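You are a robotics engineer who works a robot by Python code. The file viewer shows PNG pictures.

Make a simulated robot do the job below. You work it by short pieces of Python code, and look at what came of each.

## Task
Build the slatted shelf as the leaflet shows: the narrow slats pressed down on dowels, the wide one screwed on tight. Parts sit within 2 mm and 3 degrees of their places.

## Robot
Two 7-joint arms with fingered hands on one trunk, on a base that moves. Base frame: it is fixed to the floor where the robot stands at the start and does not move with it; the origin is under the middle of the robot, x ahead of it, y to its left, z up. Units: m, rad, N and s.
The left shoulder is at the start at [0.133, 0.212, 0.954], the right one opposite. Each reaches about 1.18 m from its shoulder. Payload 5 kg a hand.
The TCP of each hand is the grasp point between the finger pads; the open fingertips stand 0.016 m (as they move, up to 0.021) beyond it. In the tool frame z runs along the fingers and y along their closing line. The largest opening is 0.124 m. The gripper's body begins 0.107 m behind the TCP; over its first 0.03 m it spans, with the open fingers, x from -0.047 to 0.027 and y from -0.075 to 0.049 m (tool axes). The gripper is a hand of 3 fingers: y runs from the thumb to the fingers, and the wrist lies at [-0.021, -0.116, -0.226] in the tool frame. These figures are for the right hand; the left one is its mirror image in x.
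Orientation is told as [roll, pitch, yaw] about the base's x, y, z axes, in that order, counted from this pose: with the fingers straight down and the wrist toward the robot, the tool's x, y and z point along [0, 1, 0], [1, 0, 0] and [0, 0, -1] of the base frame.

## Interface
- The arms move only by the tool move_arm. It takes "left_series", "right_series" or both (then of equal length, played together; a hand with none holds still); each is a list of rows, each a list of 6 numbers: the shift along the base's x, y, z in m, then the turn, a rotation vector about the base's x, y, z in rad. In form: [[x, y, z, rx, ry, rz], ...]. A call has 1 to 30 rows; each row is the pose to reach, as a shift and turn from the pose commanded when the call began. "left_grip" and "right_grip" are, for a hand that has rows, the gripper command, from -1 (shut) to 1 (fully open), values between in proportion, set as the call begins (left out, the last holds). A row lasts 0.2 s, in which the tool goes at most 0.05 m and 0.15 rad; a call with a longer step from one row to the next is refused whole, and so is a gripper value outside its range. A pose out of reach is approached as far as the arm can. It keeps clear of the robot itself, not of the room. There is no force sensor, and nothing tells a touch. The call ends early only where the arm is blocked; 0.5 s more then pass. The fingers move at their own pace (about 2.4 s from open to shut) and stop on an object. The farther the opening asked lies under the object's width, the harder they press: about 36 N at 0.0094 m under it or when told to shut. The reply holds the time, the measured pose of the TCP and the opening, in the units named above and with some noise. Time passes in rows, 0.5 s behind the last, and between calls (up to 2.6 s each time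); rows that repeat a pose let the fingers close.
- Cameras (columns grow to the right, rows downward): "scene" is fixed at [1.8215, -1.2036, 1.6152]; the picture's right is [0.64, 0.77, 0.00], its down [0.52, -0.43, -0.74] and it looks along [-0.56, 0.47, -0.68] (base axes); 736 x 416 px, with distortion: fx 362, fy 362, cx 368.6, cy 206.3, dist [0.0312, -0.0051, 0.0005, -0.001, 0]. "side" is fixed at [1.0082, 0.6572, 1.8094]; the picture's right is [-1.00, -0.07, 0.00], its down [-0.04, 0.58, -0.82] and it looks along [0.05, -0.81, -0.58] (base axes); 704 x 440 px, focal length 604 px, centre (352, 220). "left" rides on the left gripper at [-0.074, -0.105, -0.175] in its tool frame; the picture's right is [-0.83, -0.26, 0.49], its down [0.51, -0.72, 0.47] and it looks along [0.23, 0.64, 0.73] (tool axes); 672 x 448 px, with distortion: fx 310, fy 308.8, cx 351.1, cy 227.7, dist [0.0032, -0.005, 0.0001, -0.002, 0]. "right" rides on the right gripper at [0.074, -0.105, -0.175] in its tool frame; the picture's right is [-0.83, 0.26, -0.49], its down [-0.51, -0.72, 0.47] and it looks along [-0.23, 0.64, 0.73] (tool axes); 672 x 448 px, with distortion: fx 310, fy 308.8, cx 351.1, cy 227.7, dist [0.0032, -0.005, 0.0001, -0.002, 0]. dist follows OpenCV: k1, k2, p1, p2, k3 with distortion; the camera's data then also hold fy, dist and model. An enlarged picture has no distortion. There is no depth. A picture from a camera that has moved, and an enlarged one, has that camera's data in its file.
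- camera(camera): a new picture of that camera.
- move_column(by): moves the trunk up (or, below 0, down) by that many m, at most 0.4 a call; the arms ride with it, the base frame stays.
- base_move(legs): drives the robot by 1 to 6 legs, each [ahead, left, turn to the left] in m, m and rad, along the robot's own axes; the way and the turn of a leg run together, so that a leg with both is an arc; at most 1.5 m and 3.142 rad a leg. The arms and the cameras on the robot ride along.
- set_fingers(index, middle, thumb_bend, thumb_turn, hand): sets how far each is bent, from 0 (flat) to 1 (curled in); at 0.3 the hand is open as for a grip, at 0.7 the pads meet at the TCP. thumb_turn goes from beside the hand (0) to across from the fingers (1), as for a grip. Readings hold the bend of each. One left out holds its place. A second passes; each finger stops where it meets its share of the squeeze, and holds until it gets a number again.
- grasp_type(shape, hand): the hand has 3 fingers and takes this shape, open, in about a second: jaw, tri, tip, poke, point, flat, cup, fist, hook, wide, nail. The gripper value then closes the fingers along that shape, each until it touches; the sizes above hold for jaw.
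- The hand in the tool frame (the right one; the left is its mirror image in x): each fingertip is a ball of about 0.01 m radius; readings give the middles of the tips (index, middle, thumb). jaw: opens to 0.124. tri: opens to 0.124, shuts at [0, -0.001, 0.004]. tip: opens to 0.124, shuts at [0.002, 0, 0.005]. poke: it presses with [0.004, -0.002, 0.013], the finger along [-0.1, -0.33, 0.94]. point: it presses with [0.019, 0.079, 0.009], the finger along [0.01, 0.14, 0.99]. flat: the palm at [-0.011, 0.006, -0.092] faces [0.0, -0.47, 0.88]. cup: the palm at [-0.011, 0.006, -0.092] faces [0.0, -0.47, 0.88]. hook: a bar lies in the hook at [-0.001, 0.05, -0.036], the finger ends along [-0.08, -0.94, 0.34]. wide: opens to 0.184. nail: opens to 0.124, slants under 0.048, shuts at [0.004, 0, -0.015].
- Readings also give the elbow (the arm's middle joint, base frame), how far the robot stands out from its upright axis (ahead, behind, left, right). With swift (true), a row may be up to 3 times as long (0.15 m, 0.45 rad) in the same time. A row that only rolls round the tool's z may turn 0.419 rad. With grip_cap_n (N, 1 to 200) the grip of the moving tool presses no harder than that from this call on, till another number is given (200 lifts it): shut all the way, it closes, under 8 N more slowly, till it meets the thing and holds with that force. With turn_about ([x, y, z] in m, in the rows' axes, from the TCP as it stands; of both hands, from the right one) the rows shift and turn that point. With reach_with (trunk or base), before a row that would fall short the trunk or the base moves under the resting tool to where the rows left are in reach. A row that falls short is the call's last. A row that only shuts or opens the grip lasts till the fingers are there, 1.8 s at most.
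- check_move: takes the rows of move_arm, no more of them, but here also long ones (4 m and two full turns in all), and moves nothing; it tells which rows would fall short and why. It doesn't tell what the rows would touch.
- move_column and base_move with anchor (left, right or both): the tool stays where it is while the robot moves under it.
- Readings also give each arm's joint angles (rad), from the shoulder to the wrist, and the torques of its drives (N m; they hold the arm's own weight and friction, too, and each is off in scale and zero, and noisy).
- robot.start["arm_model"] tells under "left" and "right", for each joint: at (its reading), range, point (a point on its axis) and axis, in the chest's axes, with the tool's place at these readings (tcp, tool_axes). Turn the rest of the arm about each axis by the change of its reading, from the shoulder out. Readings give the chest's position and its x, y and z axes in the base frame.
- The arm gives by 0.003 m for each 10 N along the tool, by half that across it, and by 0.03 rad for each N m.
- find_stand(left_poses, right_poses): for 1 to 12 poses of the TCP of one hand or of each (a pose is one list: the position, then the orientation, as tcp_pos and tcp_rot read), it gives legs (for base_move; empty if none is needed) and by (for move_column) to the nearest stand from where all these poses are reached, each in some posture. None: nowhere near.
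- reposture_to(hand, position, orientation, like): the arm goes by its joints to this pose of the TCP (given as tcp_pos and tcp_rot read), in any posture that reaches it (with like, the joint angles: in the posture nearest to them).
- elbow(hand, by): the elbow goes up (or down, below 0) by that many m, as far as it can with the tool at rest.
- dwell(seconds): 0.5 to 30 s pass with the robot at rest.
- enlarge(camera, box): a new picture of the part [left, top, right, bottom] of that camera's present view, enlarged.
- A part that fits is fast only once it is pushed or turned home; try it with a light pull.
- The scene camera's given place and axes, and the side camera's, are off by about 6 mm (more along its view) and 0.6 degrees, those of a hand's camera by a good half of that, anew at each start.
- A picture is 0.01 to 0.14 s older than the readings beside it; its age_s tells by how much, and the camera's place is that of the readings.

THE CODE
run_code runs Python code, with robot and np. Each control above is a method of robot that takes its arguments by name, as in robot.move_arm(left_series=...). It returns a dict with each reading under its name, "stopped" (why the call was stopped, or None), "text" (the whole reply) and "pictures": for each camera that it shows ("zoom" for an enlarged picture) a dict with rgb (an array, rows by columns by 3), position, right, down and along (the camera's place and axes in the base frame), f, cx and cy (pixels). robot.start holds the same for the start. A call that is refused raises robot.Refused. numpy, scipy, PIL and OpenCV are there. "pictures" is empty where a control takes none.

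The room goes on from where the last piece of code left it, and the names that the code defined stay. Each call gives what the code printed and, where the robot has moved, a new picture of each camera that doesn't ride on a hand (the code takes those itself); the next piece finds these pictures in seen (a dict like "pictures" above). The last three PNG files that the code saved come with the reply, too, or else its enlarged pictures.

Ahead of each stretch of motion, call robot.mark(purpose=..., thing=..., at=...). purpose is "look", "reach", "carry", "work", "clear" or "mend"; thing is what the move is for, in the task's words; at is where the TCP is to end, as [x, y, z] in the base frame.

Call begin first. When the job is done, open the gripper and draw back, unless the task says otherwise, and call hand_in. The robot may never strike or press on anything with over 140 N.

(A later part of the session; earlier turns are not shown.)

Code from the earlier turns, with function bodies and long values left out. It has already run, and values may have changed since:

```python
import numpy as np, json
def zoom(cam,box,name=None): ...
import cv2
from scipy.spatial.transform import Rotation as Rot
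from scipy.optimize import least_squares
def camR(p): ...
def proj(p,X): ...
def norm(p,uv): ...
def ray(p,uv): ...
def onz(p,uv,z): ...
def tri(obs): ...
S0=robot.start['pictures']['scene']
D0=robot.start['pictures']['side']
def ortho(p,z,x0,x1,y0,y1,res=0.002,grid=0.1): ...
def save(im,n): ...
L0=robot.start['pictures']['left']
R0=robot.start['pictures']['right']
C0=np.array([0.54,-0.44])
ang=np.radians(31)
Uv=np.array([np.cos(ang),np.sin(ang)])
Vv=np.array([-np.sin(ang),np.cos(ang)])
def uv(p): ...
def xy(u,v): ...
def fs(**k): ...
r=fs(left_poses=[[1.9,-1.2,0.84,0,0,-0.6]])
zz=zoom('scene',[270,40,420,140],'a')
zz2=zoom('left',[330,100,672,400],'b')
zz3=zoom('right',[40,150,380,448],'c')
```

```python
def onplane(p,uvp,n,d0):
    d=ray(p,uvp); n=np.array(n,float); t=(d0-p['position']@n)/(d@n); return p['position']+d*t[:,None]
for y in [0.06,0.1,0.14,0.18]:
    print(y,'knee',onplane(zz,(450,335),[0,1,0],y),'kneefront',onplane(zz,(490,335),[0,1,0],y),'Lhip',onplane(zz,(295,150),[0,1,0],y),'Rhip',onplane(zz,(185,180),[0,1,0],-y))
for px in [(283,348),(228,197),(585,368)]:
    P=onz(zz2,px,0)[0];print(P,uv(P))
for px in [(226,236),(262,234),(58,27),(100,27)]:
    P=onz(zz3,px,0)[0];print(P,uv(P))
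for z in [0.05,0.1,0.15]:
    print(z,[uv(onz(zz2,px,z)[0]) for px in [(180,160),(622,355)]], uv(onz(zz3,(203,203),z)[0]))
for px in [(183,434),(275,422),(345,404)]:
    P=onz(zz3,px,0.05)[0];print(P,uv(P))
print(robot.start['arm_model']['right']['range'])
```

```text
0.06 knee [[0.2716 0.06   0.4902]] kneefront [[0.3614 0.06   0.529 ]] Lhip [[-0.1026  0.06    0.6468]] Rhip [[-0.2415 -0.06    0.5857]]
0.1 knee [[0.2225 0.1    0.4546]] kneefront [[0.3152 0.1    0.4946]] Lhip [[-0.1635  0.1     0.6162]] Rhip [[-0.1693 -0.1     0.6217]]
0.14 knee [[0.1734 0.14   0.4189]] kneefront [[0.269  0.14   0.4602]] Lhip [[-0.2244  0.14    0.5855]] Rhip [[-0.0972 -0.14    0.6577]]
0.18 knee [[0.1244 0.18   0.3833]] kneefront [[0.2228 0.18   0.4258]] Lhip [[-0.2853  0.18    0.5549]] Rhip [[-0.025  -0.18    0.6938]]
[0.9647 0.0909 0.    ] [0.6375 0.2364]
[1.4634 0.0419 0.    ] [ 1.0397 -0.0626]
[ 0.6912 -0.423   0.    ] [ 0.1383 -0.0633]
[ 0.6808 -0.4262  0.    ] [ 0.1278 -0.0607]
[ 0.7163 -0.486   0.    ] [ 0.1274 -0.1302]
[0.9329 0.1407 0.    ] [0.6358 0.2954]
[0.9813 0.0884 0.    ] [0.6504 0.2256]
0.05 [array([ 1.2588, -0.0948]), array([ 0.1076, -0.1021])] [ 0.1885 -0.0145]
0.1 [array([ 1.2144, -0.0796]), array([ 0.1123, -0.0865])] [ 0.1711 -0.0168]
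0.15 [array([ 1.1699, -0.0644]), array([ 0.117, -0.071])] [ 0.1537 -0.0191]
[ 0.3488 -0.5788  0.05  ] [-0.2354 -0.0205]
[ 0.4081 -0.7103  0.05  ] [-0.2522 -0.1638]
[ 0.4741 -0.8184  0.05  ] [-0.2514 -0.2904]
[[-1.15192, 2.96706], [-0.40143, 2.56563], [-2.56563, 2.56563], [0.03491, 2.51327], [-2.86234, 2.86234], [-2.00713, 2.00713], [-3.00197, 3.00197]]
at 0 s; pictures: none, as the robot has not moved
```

```python
for i in range(5):
    r=robot.camera(camera='right');p=r['pictures']['right'];print(p['position'],p['along'],p['right'],[k for k in r if k not in('pictures','text')])
print(r['text'])
z=zoom('side',[510,295,640,390],'a')
z=zoom('side',[545,110,640,185],'b')
z=zoom('right',[350,0,480,90],'c')
```

```text
[ 0.3901 -0.6092  1.2112] [ 0.6402 -0.2325 -0.7321] [ 0.2634 -0.8289  0.4935] ['stopped', 'taken']
[ 0.3901 -0.6092  1.2112] [ 0.6402 -0.2325 -0.7321] [ 0.2634 -0.8289  0.4935] ['stopped', 'taken']
[ 0.3901 -0.6092  1.2112] [ 0.6402 -0.2325 -0.7321] [ 0.2634 -0.8289  0.4935] ['stopped', 'taken']
[ 0.3901 -0.6092  1.2112] [ 0.6402 -0.2325 -0.7321] [ 0.2634 -0.8289  0.4935] ['stopped', 'taken']
[ 0.3901 -0.6092  1.2112] [ 0.6402 -0.2325 -0.7321] [ 0.2634 -0.8289  0.4935] ['stopped', 'taken']
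taken
at 0 s; pictures: a.png, b.png, c.png
```

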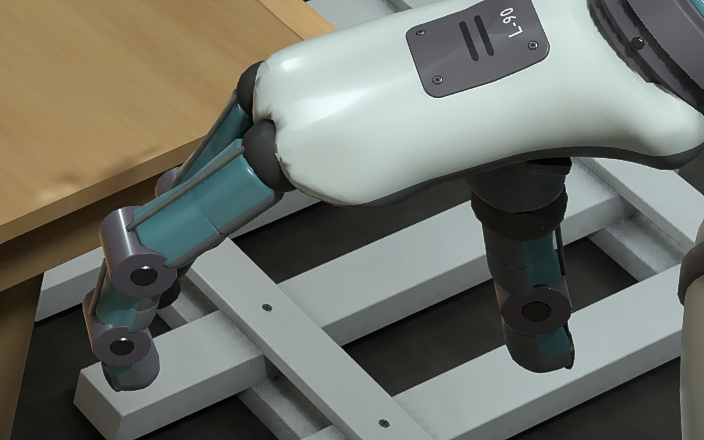

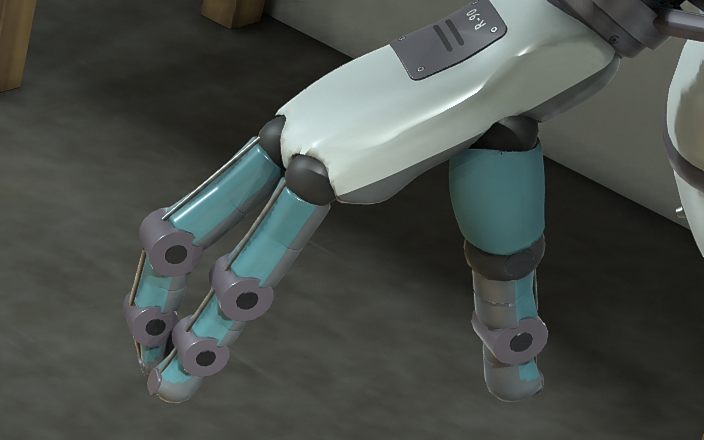

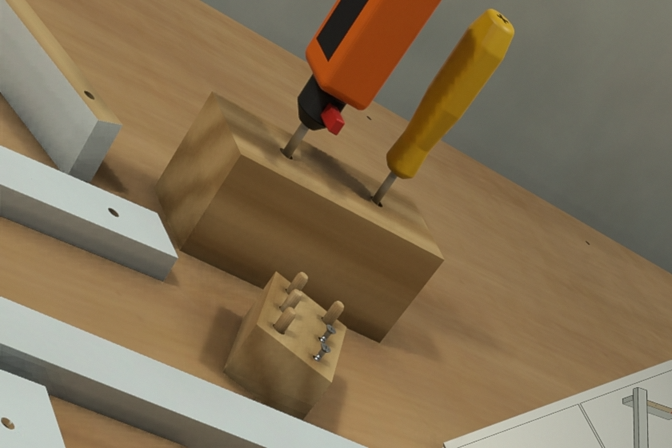

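```python
SIZE={'scene':(736,416),'side':(704,440),'left':(672,448),'right':(672,448)}
def zat(cam,px,mag=6):
    W,H=SIZE[cam];w,h=W/mag,H/mag
    l=min(max(px[0]-w/2,0),W-w);t=min(max(px[1]-h/2,0),H-h)
    z=zoom(cam,[l,t,l+w,t+h]); z['cam']=cam
    return z
def blob(z,g,rad=30,frac=0.5,dbg=None):
    # centre of dark blob near g, by ellipse on its half-level contour
    im=z['rgb'].astype(np.float32);gr=im.mean(2)
    H,W=gr.shape
    x0,y0=int(max(g[0]-rad,0)),int(max(g[1]-rad,0));x1,y1=int(min(g[0]+rad,W)),int(min(g[1]+rad,H))
    sub=cv2.GaussianBlur(gr[y0:y1,x0:x1],(0,0),0.7)
    k=4;big=cv2.resize(sub,None,fx=k,fy=k,interpolation=cv2.INTER_CUBIC)
    bg=cv2.morphologyEx(sub,cv2.MORPH_CLOSE,cv2.getStructuringElement(cv2.MORPH_ELLIPSE,(rad|1,rad|1)))
    d=cv2.resize(bg-sub,None,fx=k,fy=k,interpolation=cv2.INTER_CUBIC)
    yy,xx=np.mgrid[:d.shape[0],:d.shape[1]]
    wgt=np.exp(-(((xx/k+x0-g[0])**2+(yy/k+y0-g[1])**2)/(2*(rad*0.7)**2)))
    iy,ix=np.unravel_index(np.argmax(d*wgt),d.shape)
    m=(d>frac*d[iy,ix]).astype(np.uint8)
    n,lab=cv2.connectedComponents(m);m=(lab==lab[iy,ix]).astype(np.uint8)
    cs,_=cv2.findContours(m,cv2.RETR_EXTERNAL,cv2.CHAIN_APPROX_NONE);c=max(cs,key=len)
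    hull=cv2.convexHull(c);mm=np.zeros_like(m);cv2.fillConvexPoly(mm,hull,1)
    cs,_=cv2.findContours(mm,cv2.RETR_EXTERNAL,cv2.CHAIN_APPROX_NONE)
    (cx,cy),(a,b),an=cv2.fitEllipse(cs[0])
    out=np.array([(cx+0.5)/k-0.5+x0,(cy+0.5)/k-0.5+y0])
    if dbg is not None:
        t=cv2.resize(z['rgb'][y0:y1,x0:x1],None,fx=k,fy=k,interpolation=cv2.INTER_CUBIC).copy()
        cv2.ellipse(t,((cx,cy),(a,b),an),(255,0,0),1);dbg.append(cv2.resize(t,(160,160)))
    return out,(a/k,b/k)
def sheet(tiles,n=6):
    tiles=list(tiles)
    while len(tiles)%n: tiles.append(np.zeros_like(tiles[0]))
    return np.vstack([np.hstack(tiles[i:i+n]) for i in range(0,len(tiles),n)])
def conv(p,z,px):  # pixel in p -> pixel in zoom z
    return proj(z,p['position']+ray(p,px)[0])[0]
rough2={'scene':{'A1':(464,188),'A2':(453,255),'B1':(409,208),'B2':(376,286),'W1':(295,184),'W2':(382,203),'R1a':(325,206),'R1b':(303,249),'R1c':(315,226),'R2b':(550,250),'R2c':(518,252)},
 'side':{'A1':(268,321),'A2':(219,252),'B1':(301,262),'B2':(258,203),'W1':(428,221),'W2':(332,251),'R1a':(366,212),'R1b':(333,184),'R1c':(349,198),'R2b':(128,293),'R2a':(187,256),'R2c':(158.5,274)},
 'right':{'A1':(269,3),'A2':(370,43),'B1':(336,60),'B2':(424,97),'W2':(345,82),'R1a':(399,136),'R2a':(365,19)}}
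OBS=[];dbg=[]
base={'scene':S0,'side':D0,'right':R0}
for cam,d in rough2.items():
    for k,px in d.items():
        z=zat(cam,px);g=conv(base[cam],z,px)
        c,ab=blob(z,g,rad=28 if k[-1]!='c' else 16,frac=0.4,dbg=dbg)
        cv2.putText(dbg[-1],cam+k,(2,14),0,0.5,(255,255,0),1)
        OBS.append(dict(cam=cam,k=k,p={a:b for a,b in z.items() if a!='rgb'},px=c,ab=ab))
save(sheet(dbg,8),'a')
print(z['f'],z['cx'],z['cy'])
```

```text
1842.6 251.3 1359.9
at 0 s; pictures: a.png
```

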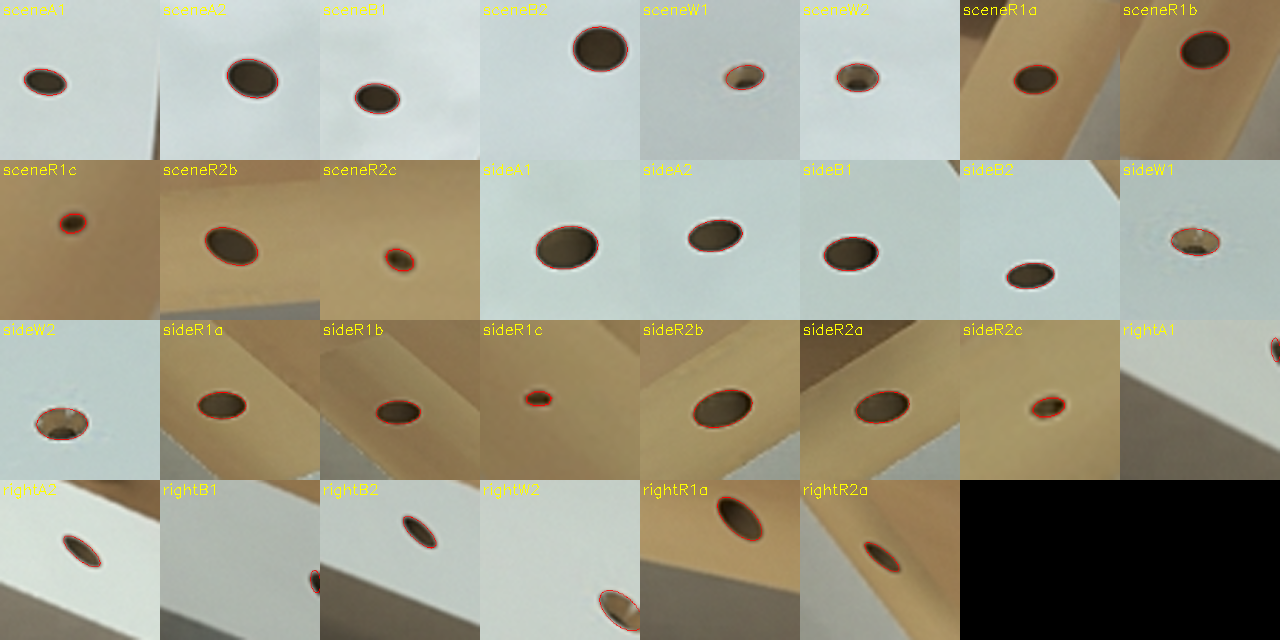

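```python
def strip(z): return {a:b for a,b in z.items() if a!='rgb'}
def findhole(cam,pb,px,rad=28,frac=0.4,dbg=None,name=''):
    z=zat(cam,px);g=conv(pb,z,px)
    c,ab=blob(z,g,rad=int(rad*1.6),frac=frac)
    c,ab=blob(z,c,rad=rad,frac=frac,dbg=dbg)
    if dbg is not None: cv2.putText(dbg[-1],cam+name,(2,14),0,0.5,(255,255,0),1)
    return dict(cam=cam,k=name,p=strip(z),px=c,ab=ab)
dbg=[]
OBS=[o for o in OBS if not(o['cam']=='right' and o['k'] in('A1','B1','W2'))]
for k,px in {'A1':(273,1.5),'B1':(340,61),'W2':(348,84)}.items():
    OBS.append(findhole('right',R0,px,dbg=dbg,name=k))
OBS.append(findhole('left',L0,(451,38),dbg=dbg,name='A1'))
save(sheet(dbg,4),'a')
CAMS=['scene','side','left','right']
CAL={c:np.zeros(6) for c in CAMS}
def cal(p,cam=None,e=None):
    cam=cam or p['cam']; e=CAL[cam] if e is None else e
    R=camR(p); q=dict(p)
    q['position']=p['position']+e[:3]@R
    R2=Rot.from_rotvec(e[3:]).as_matrix()@R
    q['right'],q['down'],q['along']=R2
    return q
def bundle(OBS,extra=None,verbose=True):
    keys=sorted({o['k'] for o in OBS if sum(1 for q in OBS if q['k']==o['k'])>1})
    O=[o for o in OBS if o['k'] in keys]
    X0=np.array([tri([(cal(o['p'],o['cam']),o['px']) for o in O if o['k']==k])[0] for k in keys])
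    def f(x):
        E={c:x[6*i:6*i+6] for i,c in enumerate(CAMS)};X=x[24:].reshape(-1,3);r=[]
        for o in O:
            q=cal(o['p'],o['cam'],E[o['cam']]);r+=list((proj(q,X[keys.index(o['k'])])[0]-o['px'])/o.get('s',0.7))
        for c in CAMS:
            s=1 if c in('scene','side') else 0.55
            r+=list(E[c]/(s*np.array([.004,.004,.008,.007,.007,.007])))
        if extra: r+=list(extra(dict(zip(keys,X))))
        return np.array(r)
    s=least_squares(f,np.r_[np.concatenate([CAL[c] for c in CAMS]),X0.ravel()],x_scale=0.001)
    E={c:s.x[6*i:6*i+6] for i,c in enumerate(CAMS)};X=dict(zip(keys,s.x[24:].reshape(-1,3)))
    if verbose:
        for c in CAMS: print(c,E[c])
        for i,o in enumerate(O):
            if np.abs(s.fun[2*i:2*i+2]).max()>2: print('res',o['cam'],o['k'],s.fun[2*i:2*i+2])
        print('cost',s.cost)
    return E,X
def ex(X):
    zs=[X[k][2] for k in['A1','A2','B1','B2','W1','W2']];zr=[X[k][2] for k in['R1a','R1b','R1c','R2a','R2b','R2c']]
    return np.r_[(np.array(zs)-np.mean(zs))/0.0002,(np.array(zr)-np.mean(zr))/0.0002]
E,X=bundle(OBS,ex);CAL.update(E)
for k in X: print(k,X[k],uv(X[k]))
for a,b in[('A1','A2'),('B1','B2'),('W1','W2'),('R1a','R1b'),('R2a','R2b'),('R1a','R1c'),('R2a','R2c')]: print(a,b,np.linalg.norm(X[a]-X[b]))
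for o in OBS:
    if o['cam']!='right':
        q=cal(o['p'],o['cam']);dep=(X[o['k']]-q['position'])@q['along'];print(o['cam'],o['k'],round(max(o['ab'])*dep/q['f']*1000,2),end='; ')
```

```text
scene [-0.0016  0.      0.0105 -0.0066  0.0051  0.003 ]
side [-0.0016  0.0027 -0.003  -0.0041 -0.0003 -0.0058]
left [-0.0008 -0.0001  0.0009  0.0002  0.0019  0.0011]
right [ 0.0015  0.0004 -0.0013 -0.0076 -0.0028 -0.0039]
cost 6.512316360712319
A1 [ 1.272  -0.3364  0.8139] [ 0.6808 -0.2882]
A2 [ 1.4511 -0.5885  0.814 ] [ 0.7045 -0.5965]
B1 [ 1.2296 -0.555   0.8139] [ 0.5318 -0.4537]
B2 [ 1.3909 -0.8188  0.8139] [ 0.5343 -0.7629]
R1a [ 1.0676 -0.7653  0.836 ] [ 0.2847 -0.5506]
R1b [ 1.173  -0.9107  0.836 ] [ 0.3002 -0.7295]
R1c [ 1.1203 -0.8381  0.836 ] [ 0.2924 -0.6401]
R2a [ 1.5182 -0.5367  0.836 ] [ 0.7887 -0.5867]
R2b [ 1.6187 -0.388   0.836 ] [ 0.9514 -0.5111]
R2c [ 1.5685 -0.4624  0.836 ] [ 0.8701 -0.5489]
W1 [ 0.8876 -0.764   0.814 ] [ 0.1311 -0.4567]
W2 [ 1.1512 -0.6026  0.814 ] [ 0.4401 -0.4542]
A1 A2 0.30921940691838207
B1 B2 0.3092295672622832
W1 W2 0.30902502637685947
R1a R1b 0.179555332520262
R2a R2b 0.17945593958326347
R1a R1c 0.0898102742496101
R2a R2c 0.08975429485090478
scene A1 8.51; scene A2 8.5; scene B1 8.37; scene B2 8.32; scene W1 7.69; scene W2 7.89; scene R1a 7.99; scene R1b 8.18; scene R1c 2.56; scene R2b 8.94; scene R2c 2.66; side A1 8.39; side A2 8.42; side B1 8.2; side B2 8.24; side W1 7.95; side W2 7.85; side R1a 7.9; side R1b 7.91; side R1c 2.44; side R2b 8.4; side R2a 8.1; side R2c 2.71; left A1 9.29;
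at 0 s; pictures: a.png
```

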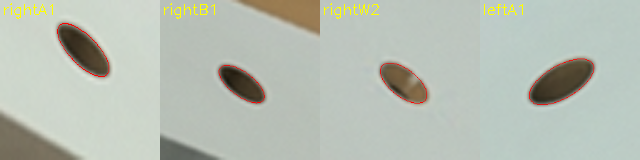

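```python
from scipy.ndimage import map_coordinates, gaussian_filter
def Rz(a): return Rot.from_euler('z',a).as_matrix()
def views_at(P,cams=('scene','side'),mag=6,bases=None):
    out=[]
    for c in cams:
        b=(bases or base)[c]
        q=cal(b,c);px=proj(q,P)[0];W,H=SIZE[c]
        if (np.array(P)-q['position'])@q['along']>0.03 and 0<px[0]<W and 0<px[1]<H: out.append(zat(c,px,mag))
    return out
def box_edges(dims):
    h=np.array(dims)/2;E=[]
    for ax in range(3):
        o=[i for i in range(3) if i!=ax]
        for s0 in(-1,1):
            for s1 in(-1,1):
                a=np.zeros(3);a[o[0]]=s0;a[o[1]]=s1;b=a.copy();a[ax]=-1;b[ax]=1
                n0=np.zeros(3);n0[o[0]]=s0;n1=np.zeros(3);n1[o[1]]=s1
                E.append((a,b,n0,n1))
    return E
def edge_meas(z,c,R,dims,search,step=0.003,skip=None,thr=4):
    q=cal(z);h=np.array(dims)/2;M=[]
    if 'sm' not in z: z['sm']=gaussian_filter(z['rgb'].astype(np.float32),(0.8,0.8,0))
    im=z['sm'];H,W=im.shape[:2]
    for ei,(a,b,n0,n1) in enumerate(box_edges(dims)):
        A=c+R@(a*h);B=c+R@(b*h);v=q['position']-(A+B)/2;v/=np.linalg.norm(v)
        f0,f1=(R@n0)@v,(R@n1)@v
        if max(f0,f1)<0.08: continue
        if skip is not None and skip(a,b,R): continue
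        Ln=np.linalg.norm(B-A);n=max(int(Ln/step),4);m=min(0.002/Ln,0.2);ts=np.linspace(m,1-m,n)
        P=A+ts[:,None]*(B-A)
        dep=(P-q['position'])@q['along']
        if dep.min()<0.03: 
            ok=dep>0.03;ts=ts[ok];P=P[ok]
            if len(ts)<2: continue
        U=proj(q,P);d=U[-1]-U[0]
        if np.linalg.norm(d)<4: continue
        d/=np.linalg.norm(d);nr=np.array([-d[1],d[0]])
        ok=(U[:,0]>search+4)&(U[:,0]<W-search-5)&(U[:,1]>search+4)&(U[:,1]<H-search-5)
        if not ok.any(): continue
        ts=ts[ok];U=U[ok]
        s=np.arange(-search,search+0.01,0.25)
        pts=U[:,None,None,:]+s[None,:,None,None]*nr+np.array([-2,-1,0,1,2])[None,None,:,None]*d
        pr=np.stack([map_coordinates(im[...,k],[pts[...,1],pts[...,0]],order=1).mean(2) for k in range(3)],-1)
        g=np.linalg.norm(pr[:,4:]-pr[:,:-4],axis=2);ss=s[2:-2]
        for i in range(len(ts)):
            j=np.argmax(g[i]*np.exp(-ss**2/(2*(search*0.9)**2)))
            if g[i,j]<thr or j<3 or j>len(ss)-4: continue
            w=np.maximum(g[i,j-3:j+4]-0.6*g[i,j],0);so=(w*ss[j-3:j+4]).sum()/w.sum()
            M.append((a+ts[i]*(b-a),U[i]+so*nr,nr,ei))
    return q,M
def fit_box(Z,x0,model,searches=(14,8,4,3),skip=None,prior=None,verbose=True):
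    x=np.array(x0,float)
    for se in searches:
        c,R,dims=model(x);ms=[edge_meas(z,c,R,dims,se,skip=skip) for z in Z]
        ms=[(q,np.array([m[0] for m in M]),np.array([m[1] for m in M]),np.array([m[2] for m in M])) for q,M in ms if M]
        def f(x):
            c,R,dims=model(x);r=[((proj(q,c+(a*np.array(dims)/2)@R.T)-u)*n).sum(1) for q,a,u,n in ms]
            if prior is not None: r.append(prior(x))
            return np.concatenate(r)
        s=least_squares(f,x,loss='cauchy',f_scale=max(se/6,0.5),x_scale=0.001);x=s.x
    if verbose: print('n',len(s.fun),'med',round(float(np.median(np.abs(s.fun))),2),'inl',round(float((np.abs(s.fun)<1).mean()),2))
    return x
def draw_box(z,c,R,dims,im=None,col=(255,0,0)):
    q=cal(z);im=z['rgb'].copy() if im is None else im;h=np.array(dims)/2
    for a,b,n0,n1 in box_edges(dims):
        A=c+R@(a*h);B=c+R@(b*h);v=q['position']-(A+B)/2
        if max((R@n0)@v,(R@n1)@v)<0: continue
        P=A+np.linspace(0,1,20)[:,None]*(B-A);P=P[(P-q['position'])@q['along']>0.03]
        if len(P)<2: continue
        U=np.clip(proj(q,P),-5000,5000)
        cv2.polylines(im,[np.round(U*16).astype(np.int32)],False,col,1,cv2.LINE_AA,4)
    return im
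def tile(ims,n=2,w=704,h=440): 
    o=[]
    for i in ims:
        t=np.zeros((448,736,3),np.uint8);t[:i.shape[0],:i.shape[1]]=i;o.append(t)
    return sheet(o,n)
PART={}
def m7(x): return np.array([x[0],x[1],x[2]-x[6]/2]),Rz(x[3]),x[4:7]
for nm,a,b,d in[('A','A1','A2',(0.39,0.042,0.017)),('B','B1','B2',(0.39,0.042,0.017)),('W','W1','W2',(0.39,0.068,0.017)),('R1','R1a','R1b',(0.215,0.024,0.039)),('R2','R2a','R2b',(0.215,0.024,0.039))]:
    c=(X[a]+X[b])/2;dd=X[b]-X[a];yaw=np.arctan2(dd[1],dd[0])
    Z=views_at(X[a])+views_at(X[b])
    x=fit_box(Z,[*c,yaw,*d],m7,searches=(20,14,8,4,3))
    print(nm,x,'holes',c,yaw,'off',Rz(x[3]).T@(c-x[:3]))
    PART[nm]=x
    if nm in('A','W','R1'): save(tile([draw_box(z,*m7(x)) for z in Z]),nm)
```

```text
n 750 med 0.04 inl 1.0
A [ 1.3615 -0.4623  0.814  -0.9531  0.3988  0.0446 -0.    ] holes [ 1.3615 -0.4625  0.8139] -0.9530826257304528 off [ 0.0001 -0.     -0.0001]
n 915 med 0.04 inl 1.0
B [ 1.3102 -0.6867  0.8139 -1.0216  0.3986  0.0446  0.    ] holes [ 1.3102 -0.6869  0.8139] -1.021752799002718 off [ 0.0001 -0.0001  0.0001]
n 1131 med 0.03 inl 1.0
W [ 1.0194 -0.6834  0.8141  0.5491  0.3989  0.0699  0.0179] holes [ 1.0194 -0.6833  0.814 ] 0.5492422845415363 off [ 0.0001  0.0001 -0.0001]
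n 933 med 0.1 inl 1.0
R1 [ 1.1203 -0.8381  0.8361 -0.9428  0.2291  0.0247  0.0401] holes [ 1.1203 -0.838   0.836 ] -0.9434111523029549 off [-0.0001  0.     -0.0001]
n 706 med 0.09 inl 0.99
R2 [ 1.5686 -0.4623  0.836   0.9768  0.2292  0.0247  0.0398] holes [ 1.5685 -0.4624  0.836 ] 0.9761178528550496 off [-0.0001  0.0001 -0.0001]
at 0 s; pictures: A.png, W.png, R1.png
```

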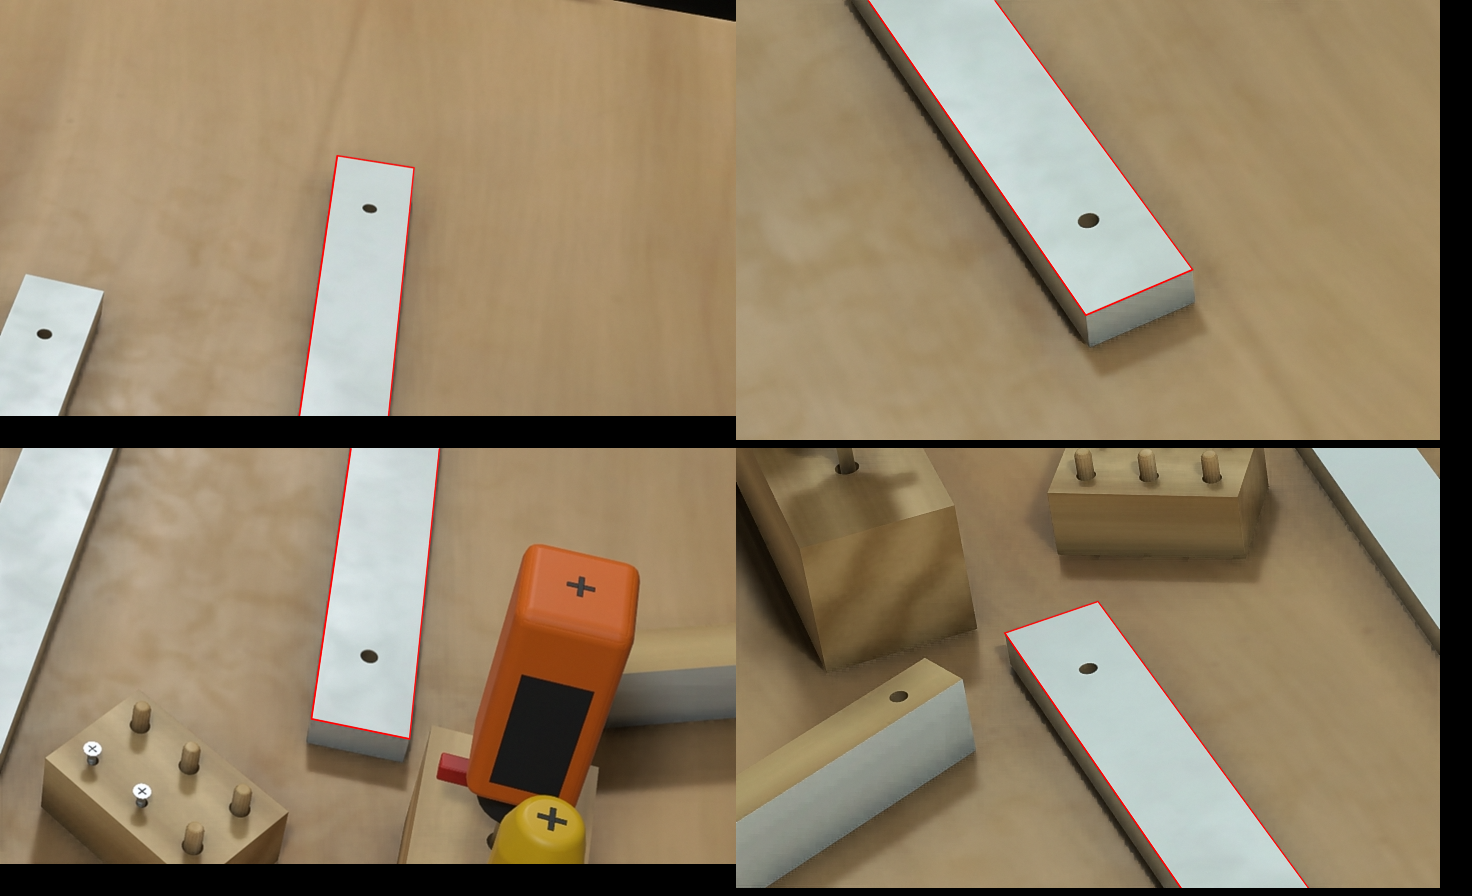

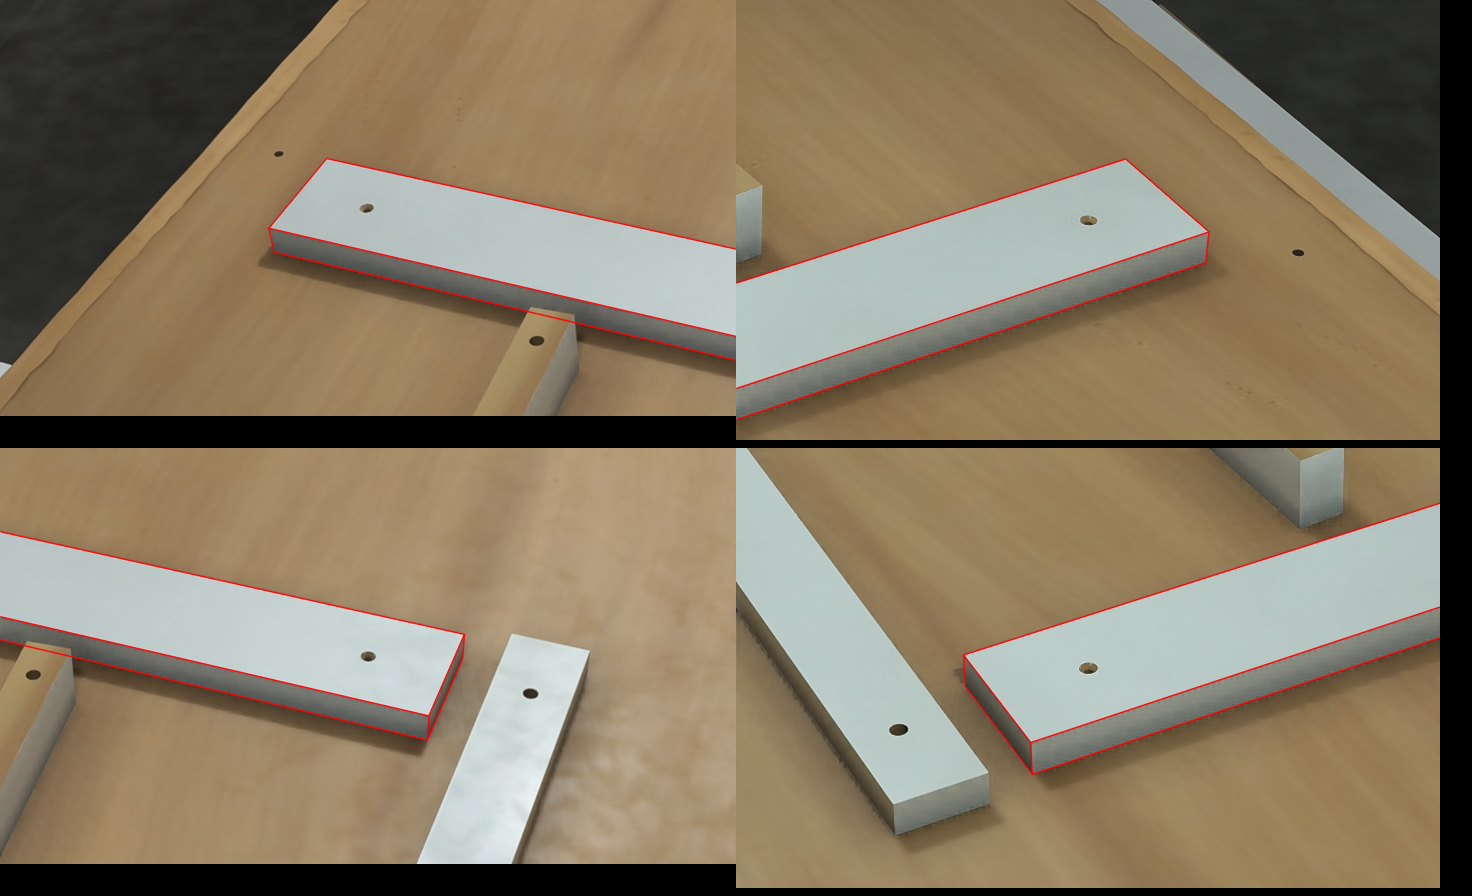

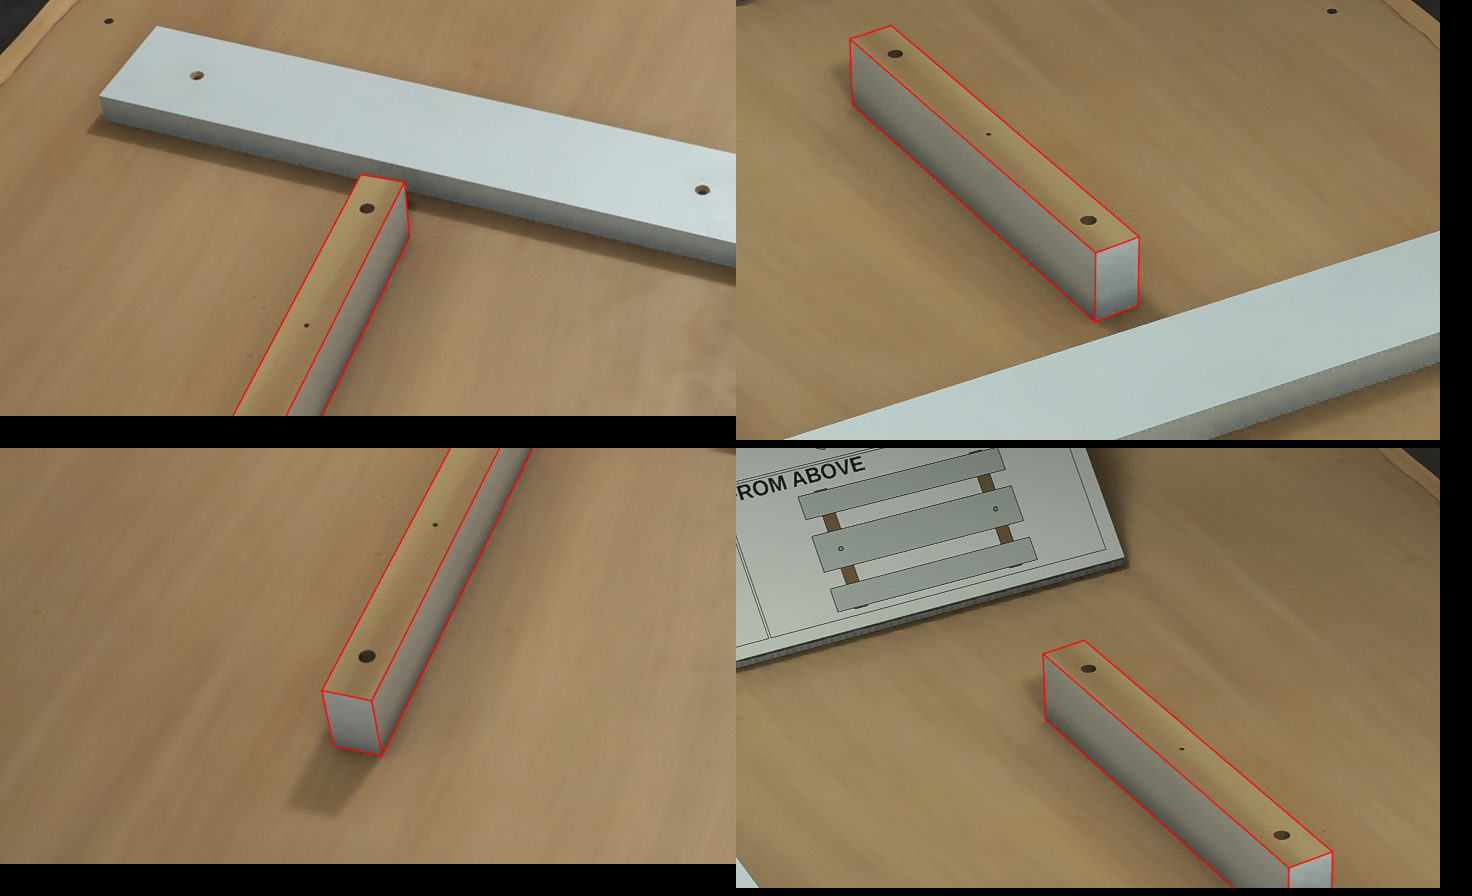

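```python
ZT=0.796
spots={'K1':(0.62,-0.505),'K2':(0.787,-0.768),'K3':(0.95,-1.033),'K4':(1.72,-0.2),'K5':(1.88,-0.46)}
dbg=[]
base['left']=L0
for k,s in spots.items():
    P=np.array([*s,ZT])
    for cam in ['scene','side','right']:
        px=proj(cal(base[cam],cam),P)[0];W_,H_=SIZE[cam]
        if not(3<px[0]<W_-3 and 3<px[1]<H_-3): continue
        if cam=='right' and k not in('K1',): continue
        o=findhole(cam,base[cam],px,rad=34,dbg=dbg,name=k);o['s']=1.0;OBS.append(o)
save(sheet(dbg,6),'a')
Zb=views_at(np.array([1.45,-0.71,0.84]),('scene','side','right'))
save(tile([z['rgb'] for z in Zb]),'b')
```

```text
at 0 s; pictures: a.png, b.png
```

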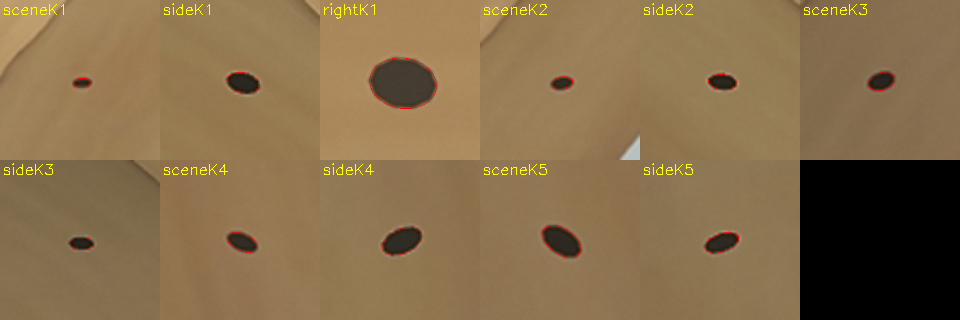

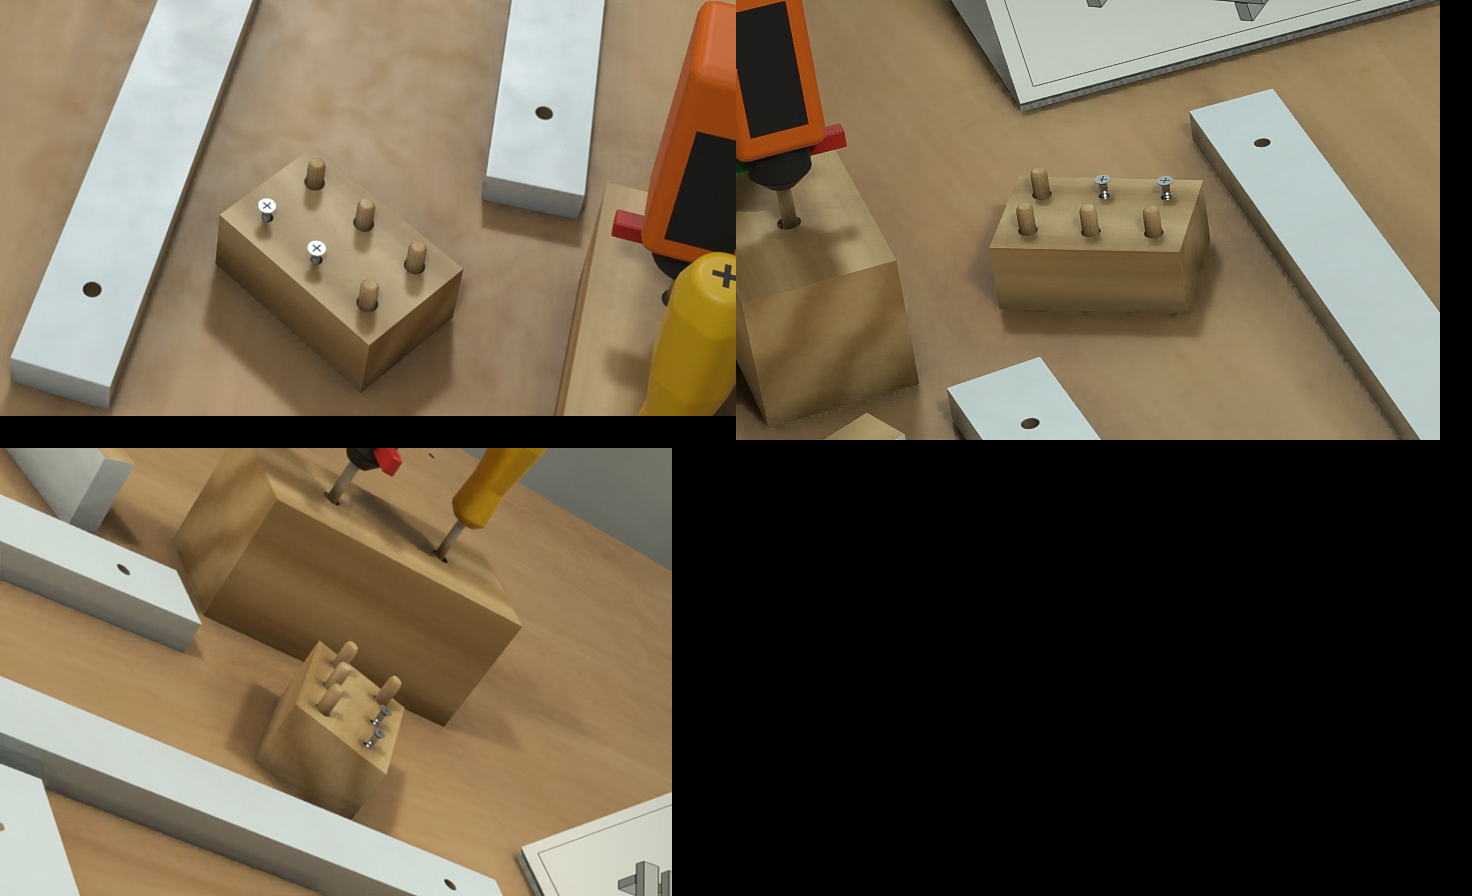

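```python
def ex(X):
    zs=[X[k][2]-0.018 for k in['A1','A2','B1','B2','W1','W2']]+[X[k][2]-0.04 for k in['R1a','R1b','R1c','R2a','R2b','R2c']]
    r=list((np.array(zs)-np.mean(zs))/0.0002)
    r+=[(X[k][2]-np.mean(zs))/0.0005 for k in X if k[0]=='K']
    for a,b,L in[('A1','A2',.31),('B1','B2',.31),('W1','W2',.31),('R1a','R1b',.18),('R2a','R2b',.18)]: r.append((np.linalg.norm(X[a]-X[b])-L)/0.0002)
    return r
E,X=bundle(OBS,ex);CAL.update(E)
for k in X: print(k,X[k],uv(X[k]))
sc,sd,rt=[cal(z) for z in Zb]
def T2(a,b,c=None):
    o=[(sc,a),(sd,(b[0]-736,b[1]))]+([(rt,(c[0],c[1]-448))] if c else [])
    P,e=tri(o);return P,np.array(e)
print('screw1',*T2((267,205.5),(1164.5,181)))
print('screw2',*T2((316.5,248),(1102.5,179.5)))
print('dowel tops',*T2((316.5,162),(1152,209)),*T2((366,202),(1088,208)),*T2((418,245),(1025,205)),*T2((369,284),(1039,172)))
print('holes',*T2((315,182),(1154,232)),*T2((364.5,223),(1090.5,231)),*T2((414.5,266),(1028,229)),*T2((367,304),(1042,194)))
print('corners',*T2((221,214),(1202,181),(386,773)),*T2((462,269),(991,246),(319,641)),*T2((370,345),(1020,177),(404,708)))
Zd=views_at(np.array([1.56,-0.65,0.95]),('scene','side','right'),mag=4.5)
save(tile([z['rgb'] for z in Zd]),'b')
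```

```text
scene [-0.0016  0.0005  0.0071 -0.0064  0.0046  0.003 ]
side [-0.0031  0.0035 -0.0073 -0.0044 -0.0008 -0.0058]
left [-0.0012 -0.      0.0015  0.0005  0.0027  0.0015]
right [ 0.0018  0.0013 -0.0024 -0.008  -0.0024 -0.0037]
cost 8.12136928559774
A1 [ 1.2732 -0.3354  0.8135] [ 0.6823 -0.288 ]
A2 [ 1.4527 -0.5882  0.8135] [ 0.706  -0.5971]
B1 [ 1.2306 -0.5546  0.8135] [ 0.5329 -0.4539]
B2 [ 1.3923 -0.8191  0.8135] [ 0.5353 -0.7639]
K1 [ 0.6242 -0.5037  0.7957] [ 0.0394 -0.098 ]
K2 [ 0.786  -0.7683  0.7957] [ 0.0417 -0.4081]
K3 [ 0.9478 -1.0327  0.7956] [ 0.0442 -0.7181]
K4 [ 1.7158 -0.1997  0.7957] [ 1.1316 -0.3996]
K5 [ 1.8775 -0.464   0.7957] [ 1.1342 -0.7094]
R1a [ 1.0681 -0.7656  0.8356] [ 0.285  -0.5511]
R1b [ 1.1738 -0.9114  0.8355] [ 0.3005 -0.7305]
R1c [ 1.1209 -0.8385  0.8355] [ 0.2927 -0.6408]
R2a [ 1.52   -0.5362  0.8355] [ 0.7904 -0.5872]
R2b [ 1.6208 -0.3871  0.8355] [ 0.9537 -0.5114]
R2c [ 1.5704 -0.4617  0.8355] [ 0.8721 -0.5493]
W1 [ 0.8876 -0.7642  0.8135] [ 0.131  -0.4569]
W2 [ 1.152  -0.6024  0.8136] [ 0.4409 -0.4544]
screw1 [ 1.4222 -0.7436  0.8401] [0. 0.]
screw2 [ 1.4522 -0.7431  0.8401] [0.0001 0.0001]
dowel tops [ 1.4212 -0.7127  0.8451] [0.0002 0.0002] [ 1.4511 -0.7118  0.8452] [0.0001 0.0001] [ 1.4814 -0.7117  0.8457] [0.0003 0.0003] [ 1.4819 -0.7417  0.8444] [0.0001 0.0001]
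holes [ 1.4218 -0.7129  0.8317] [0.0003 0.0003] [ 1.452  -0.7121  0.8316] [0.0003 0.0003] [ 1.482  -0.7121  0.8316] [0.0003 0.0003] [ 1.4825 -0.742   0.8312] [0.0002 0.0002]
corners [ 1.4081 -0.7577  0.8315] [0.0002 0.0004 0.0004] [ 1.496  -0.6972  0.8314] [0.0004 0.0005 0.0002] [ 1.4973 -0.7563  0.8312] [0.0008 0.0007 0.0004]
at 0 s; pictures: b.png
```

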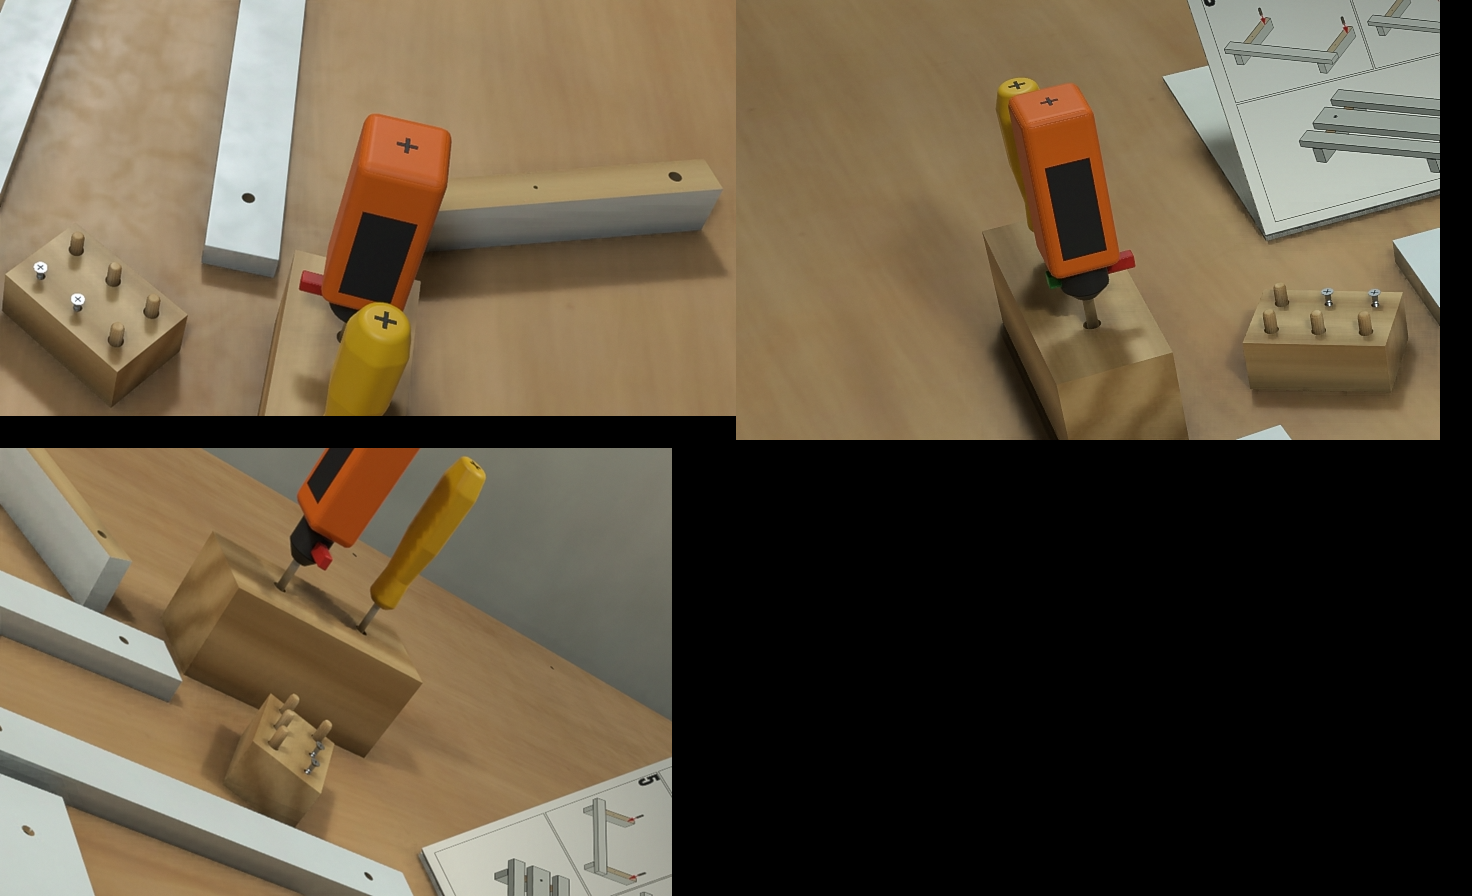

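```python
sc,sd,rt=[cal(z) for z in Zd]
print('driver top',*T2((407,145.5),(1049,101)))
print('yellow top',*T2((385.5,320),(1017,85),(474,465)))
P,e=tri([(sd,(1092-736,324)),(rt,(281,586-448))]);print('driver hole',P,e)
print('stand corners',onz(sd,[(1059-736,382),(1172-736,352),(983-736,231)],P[2]))
print('red end',tri([(sd,(1133-736,259)),(rt,(324,561-448)),(sc,(302,282))]))
# pad corners lie on the faces
top=T2((407,145.5),(1049,101))[0]
print(onz(sc,[(367,116),(452,129),(447,183),(360,170)],top[2]))
AM=robot.start['arm_model']
def fk_chest(h,q):
    m=AM[h];Rr=np.eye(3);t=np.zeros(3);pts=[];ax=[]
    for i in range(7):
        a=np.array(m['axis'][i]);a=a/np.linalg.norm(a);p=np.array(m['point'][i])
        pts.append(Rr@p+t);ax.append(Rr@a)
        Ri=Rot.from_rotvec(a*(q[i]-m['at'][i])).as_matrix()
        t=Rr@(p-Ri@p)+t;Rr=Rr@Ri
    return Rr@np.array(m['tcp'])+t,Rr@np.array(m['tool_axes']).T,np.array(pts),np.array(ax)
RB=np.array([[0,1,0],[1,0,0],[0,0,-1.]]).T
def Rt(r,p,y): return Rot.from_euler('xyz',[r,p,y]).as_matrix()@RB
def rpy(R): return Rot.from_matrix(R@RB.T).as_euler('xyz')
s=robot.start
Rc=np.array(s['chest axes']).T;pc=np.array(s['chest position'])
for h in('left','right'):
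    p,R,pts,ax=fk_chest(h,s[h+'_joint angles']);print(Rc@p+pc,rpy(Rc@R));print(pts@Rc.T+pc)
```

```text
driver top [ 1.575  -0.6645  1.0217] [0.0001 0.0001]
yellow top [ 1.6219 -0.7328  0.9915] [0.0002 0.0003 0.0002]
driver hole [ 1.5764 -0.664   0.866 ] [0.0007232588267101935, 0.0007232588267106656]
stand corners [[ 1.5775 -0.6025  0.866 ]
 [ 1.519  -0.6365  0.866 ]
 [ 1.677  -0.7617  0.866 ]]
red end (array([ 1.55  , -0.6795,  0.9035]), [0.0007980373633806647, 0.0010222035226763065, 0.0009158520242772463])
[[ 1.5507 -0.6636  1.0217]
 [ 1.5824 -0.6387  1.0217]
 [ 1.6016 -0.6694  1.0217]
 [ 1.5704 -0.6945  1.0217]]
[ 0.6965 -0.0303  1.0462] [0.0002 0.0001 0.0011]
[[ 0.1332  0.1282  0.9531]
 [ 0.1332  0.212   0.9531]
 [ 0.2632  0.2686  0.975 ]
 [ 0.5757  0.3722  1.0463]
 [ 0.6001  0.253   1.1265]
 [ 0.5807 -0.0092  1.2717]
 [ 0.6137 -0.0091  1.2278]]
[ 0.4949 -0.6813  1.0347] [ 0.0005  0.0005 -0.0003]
[[ 0.1332 -0.1277  0.9531]
 [ 0.1332 -0.2114  0.9531]
 [ 0.128  -0.3522  0.9256]
 [ 0.1358 -0.6871  0.8905]
 [ 0.2158 -0.7164  1.0087]
 [ 0.3791 -0.7027  1.2603]
 [ 0.4123 -0.7027  1.2163]]
at 0 s; pictures: none, as the robot has not moved
```

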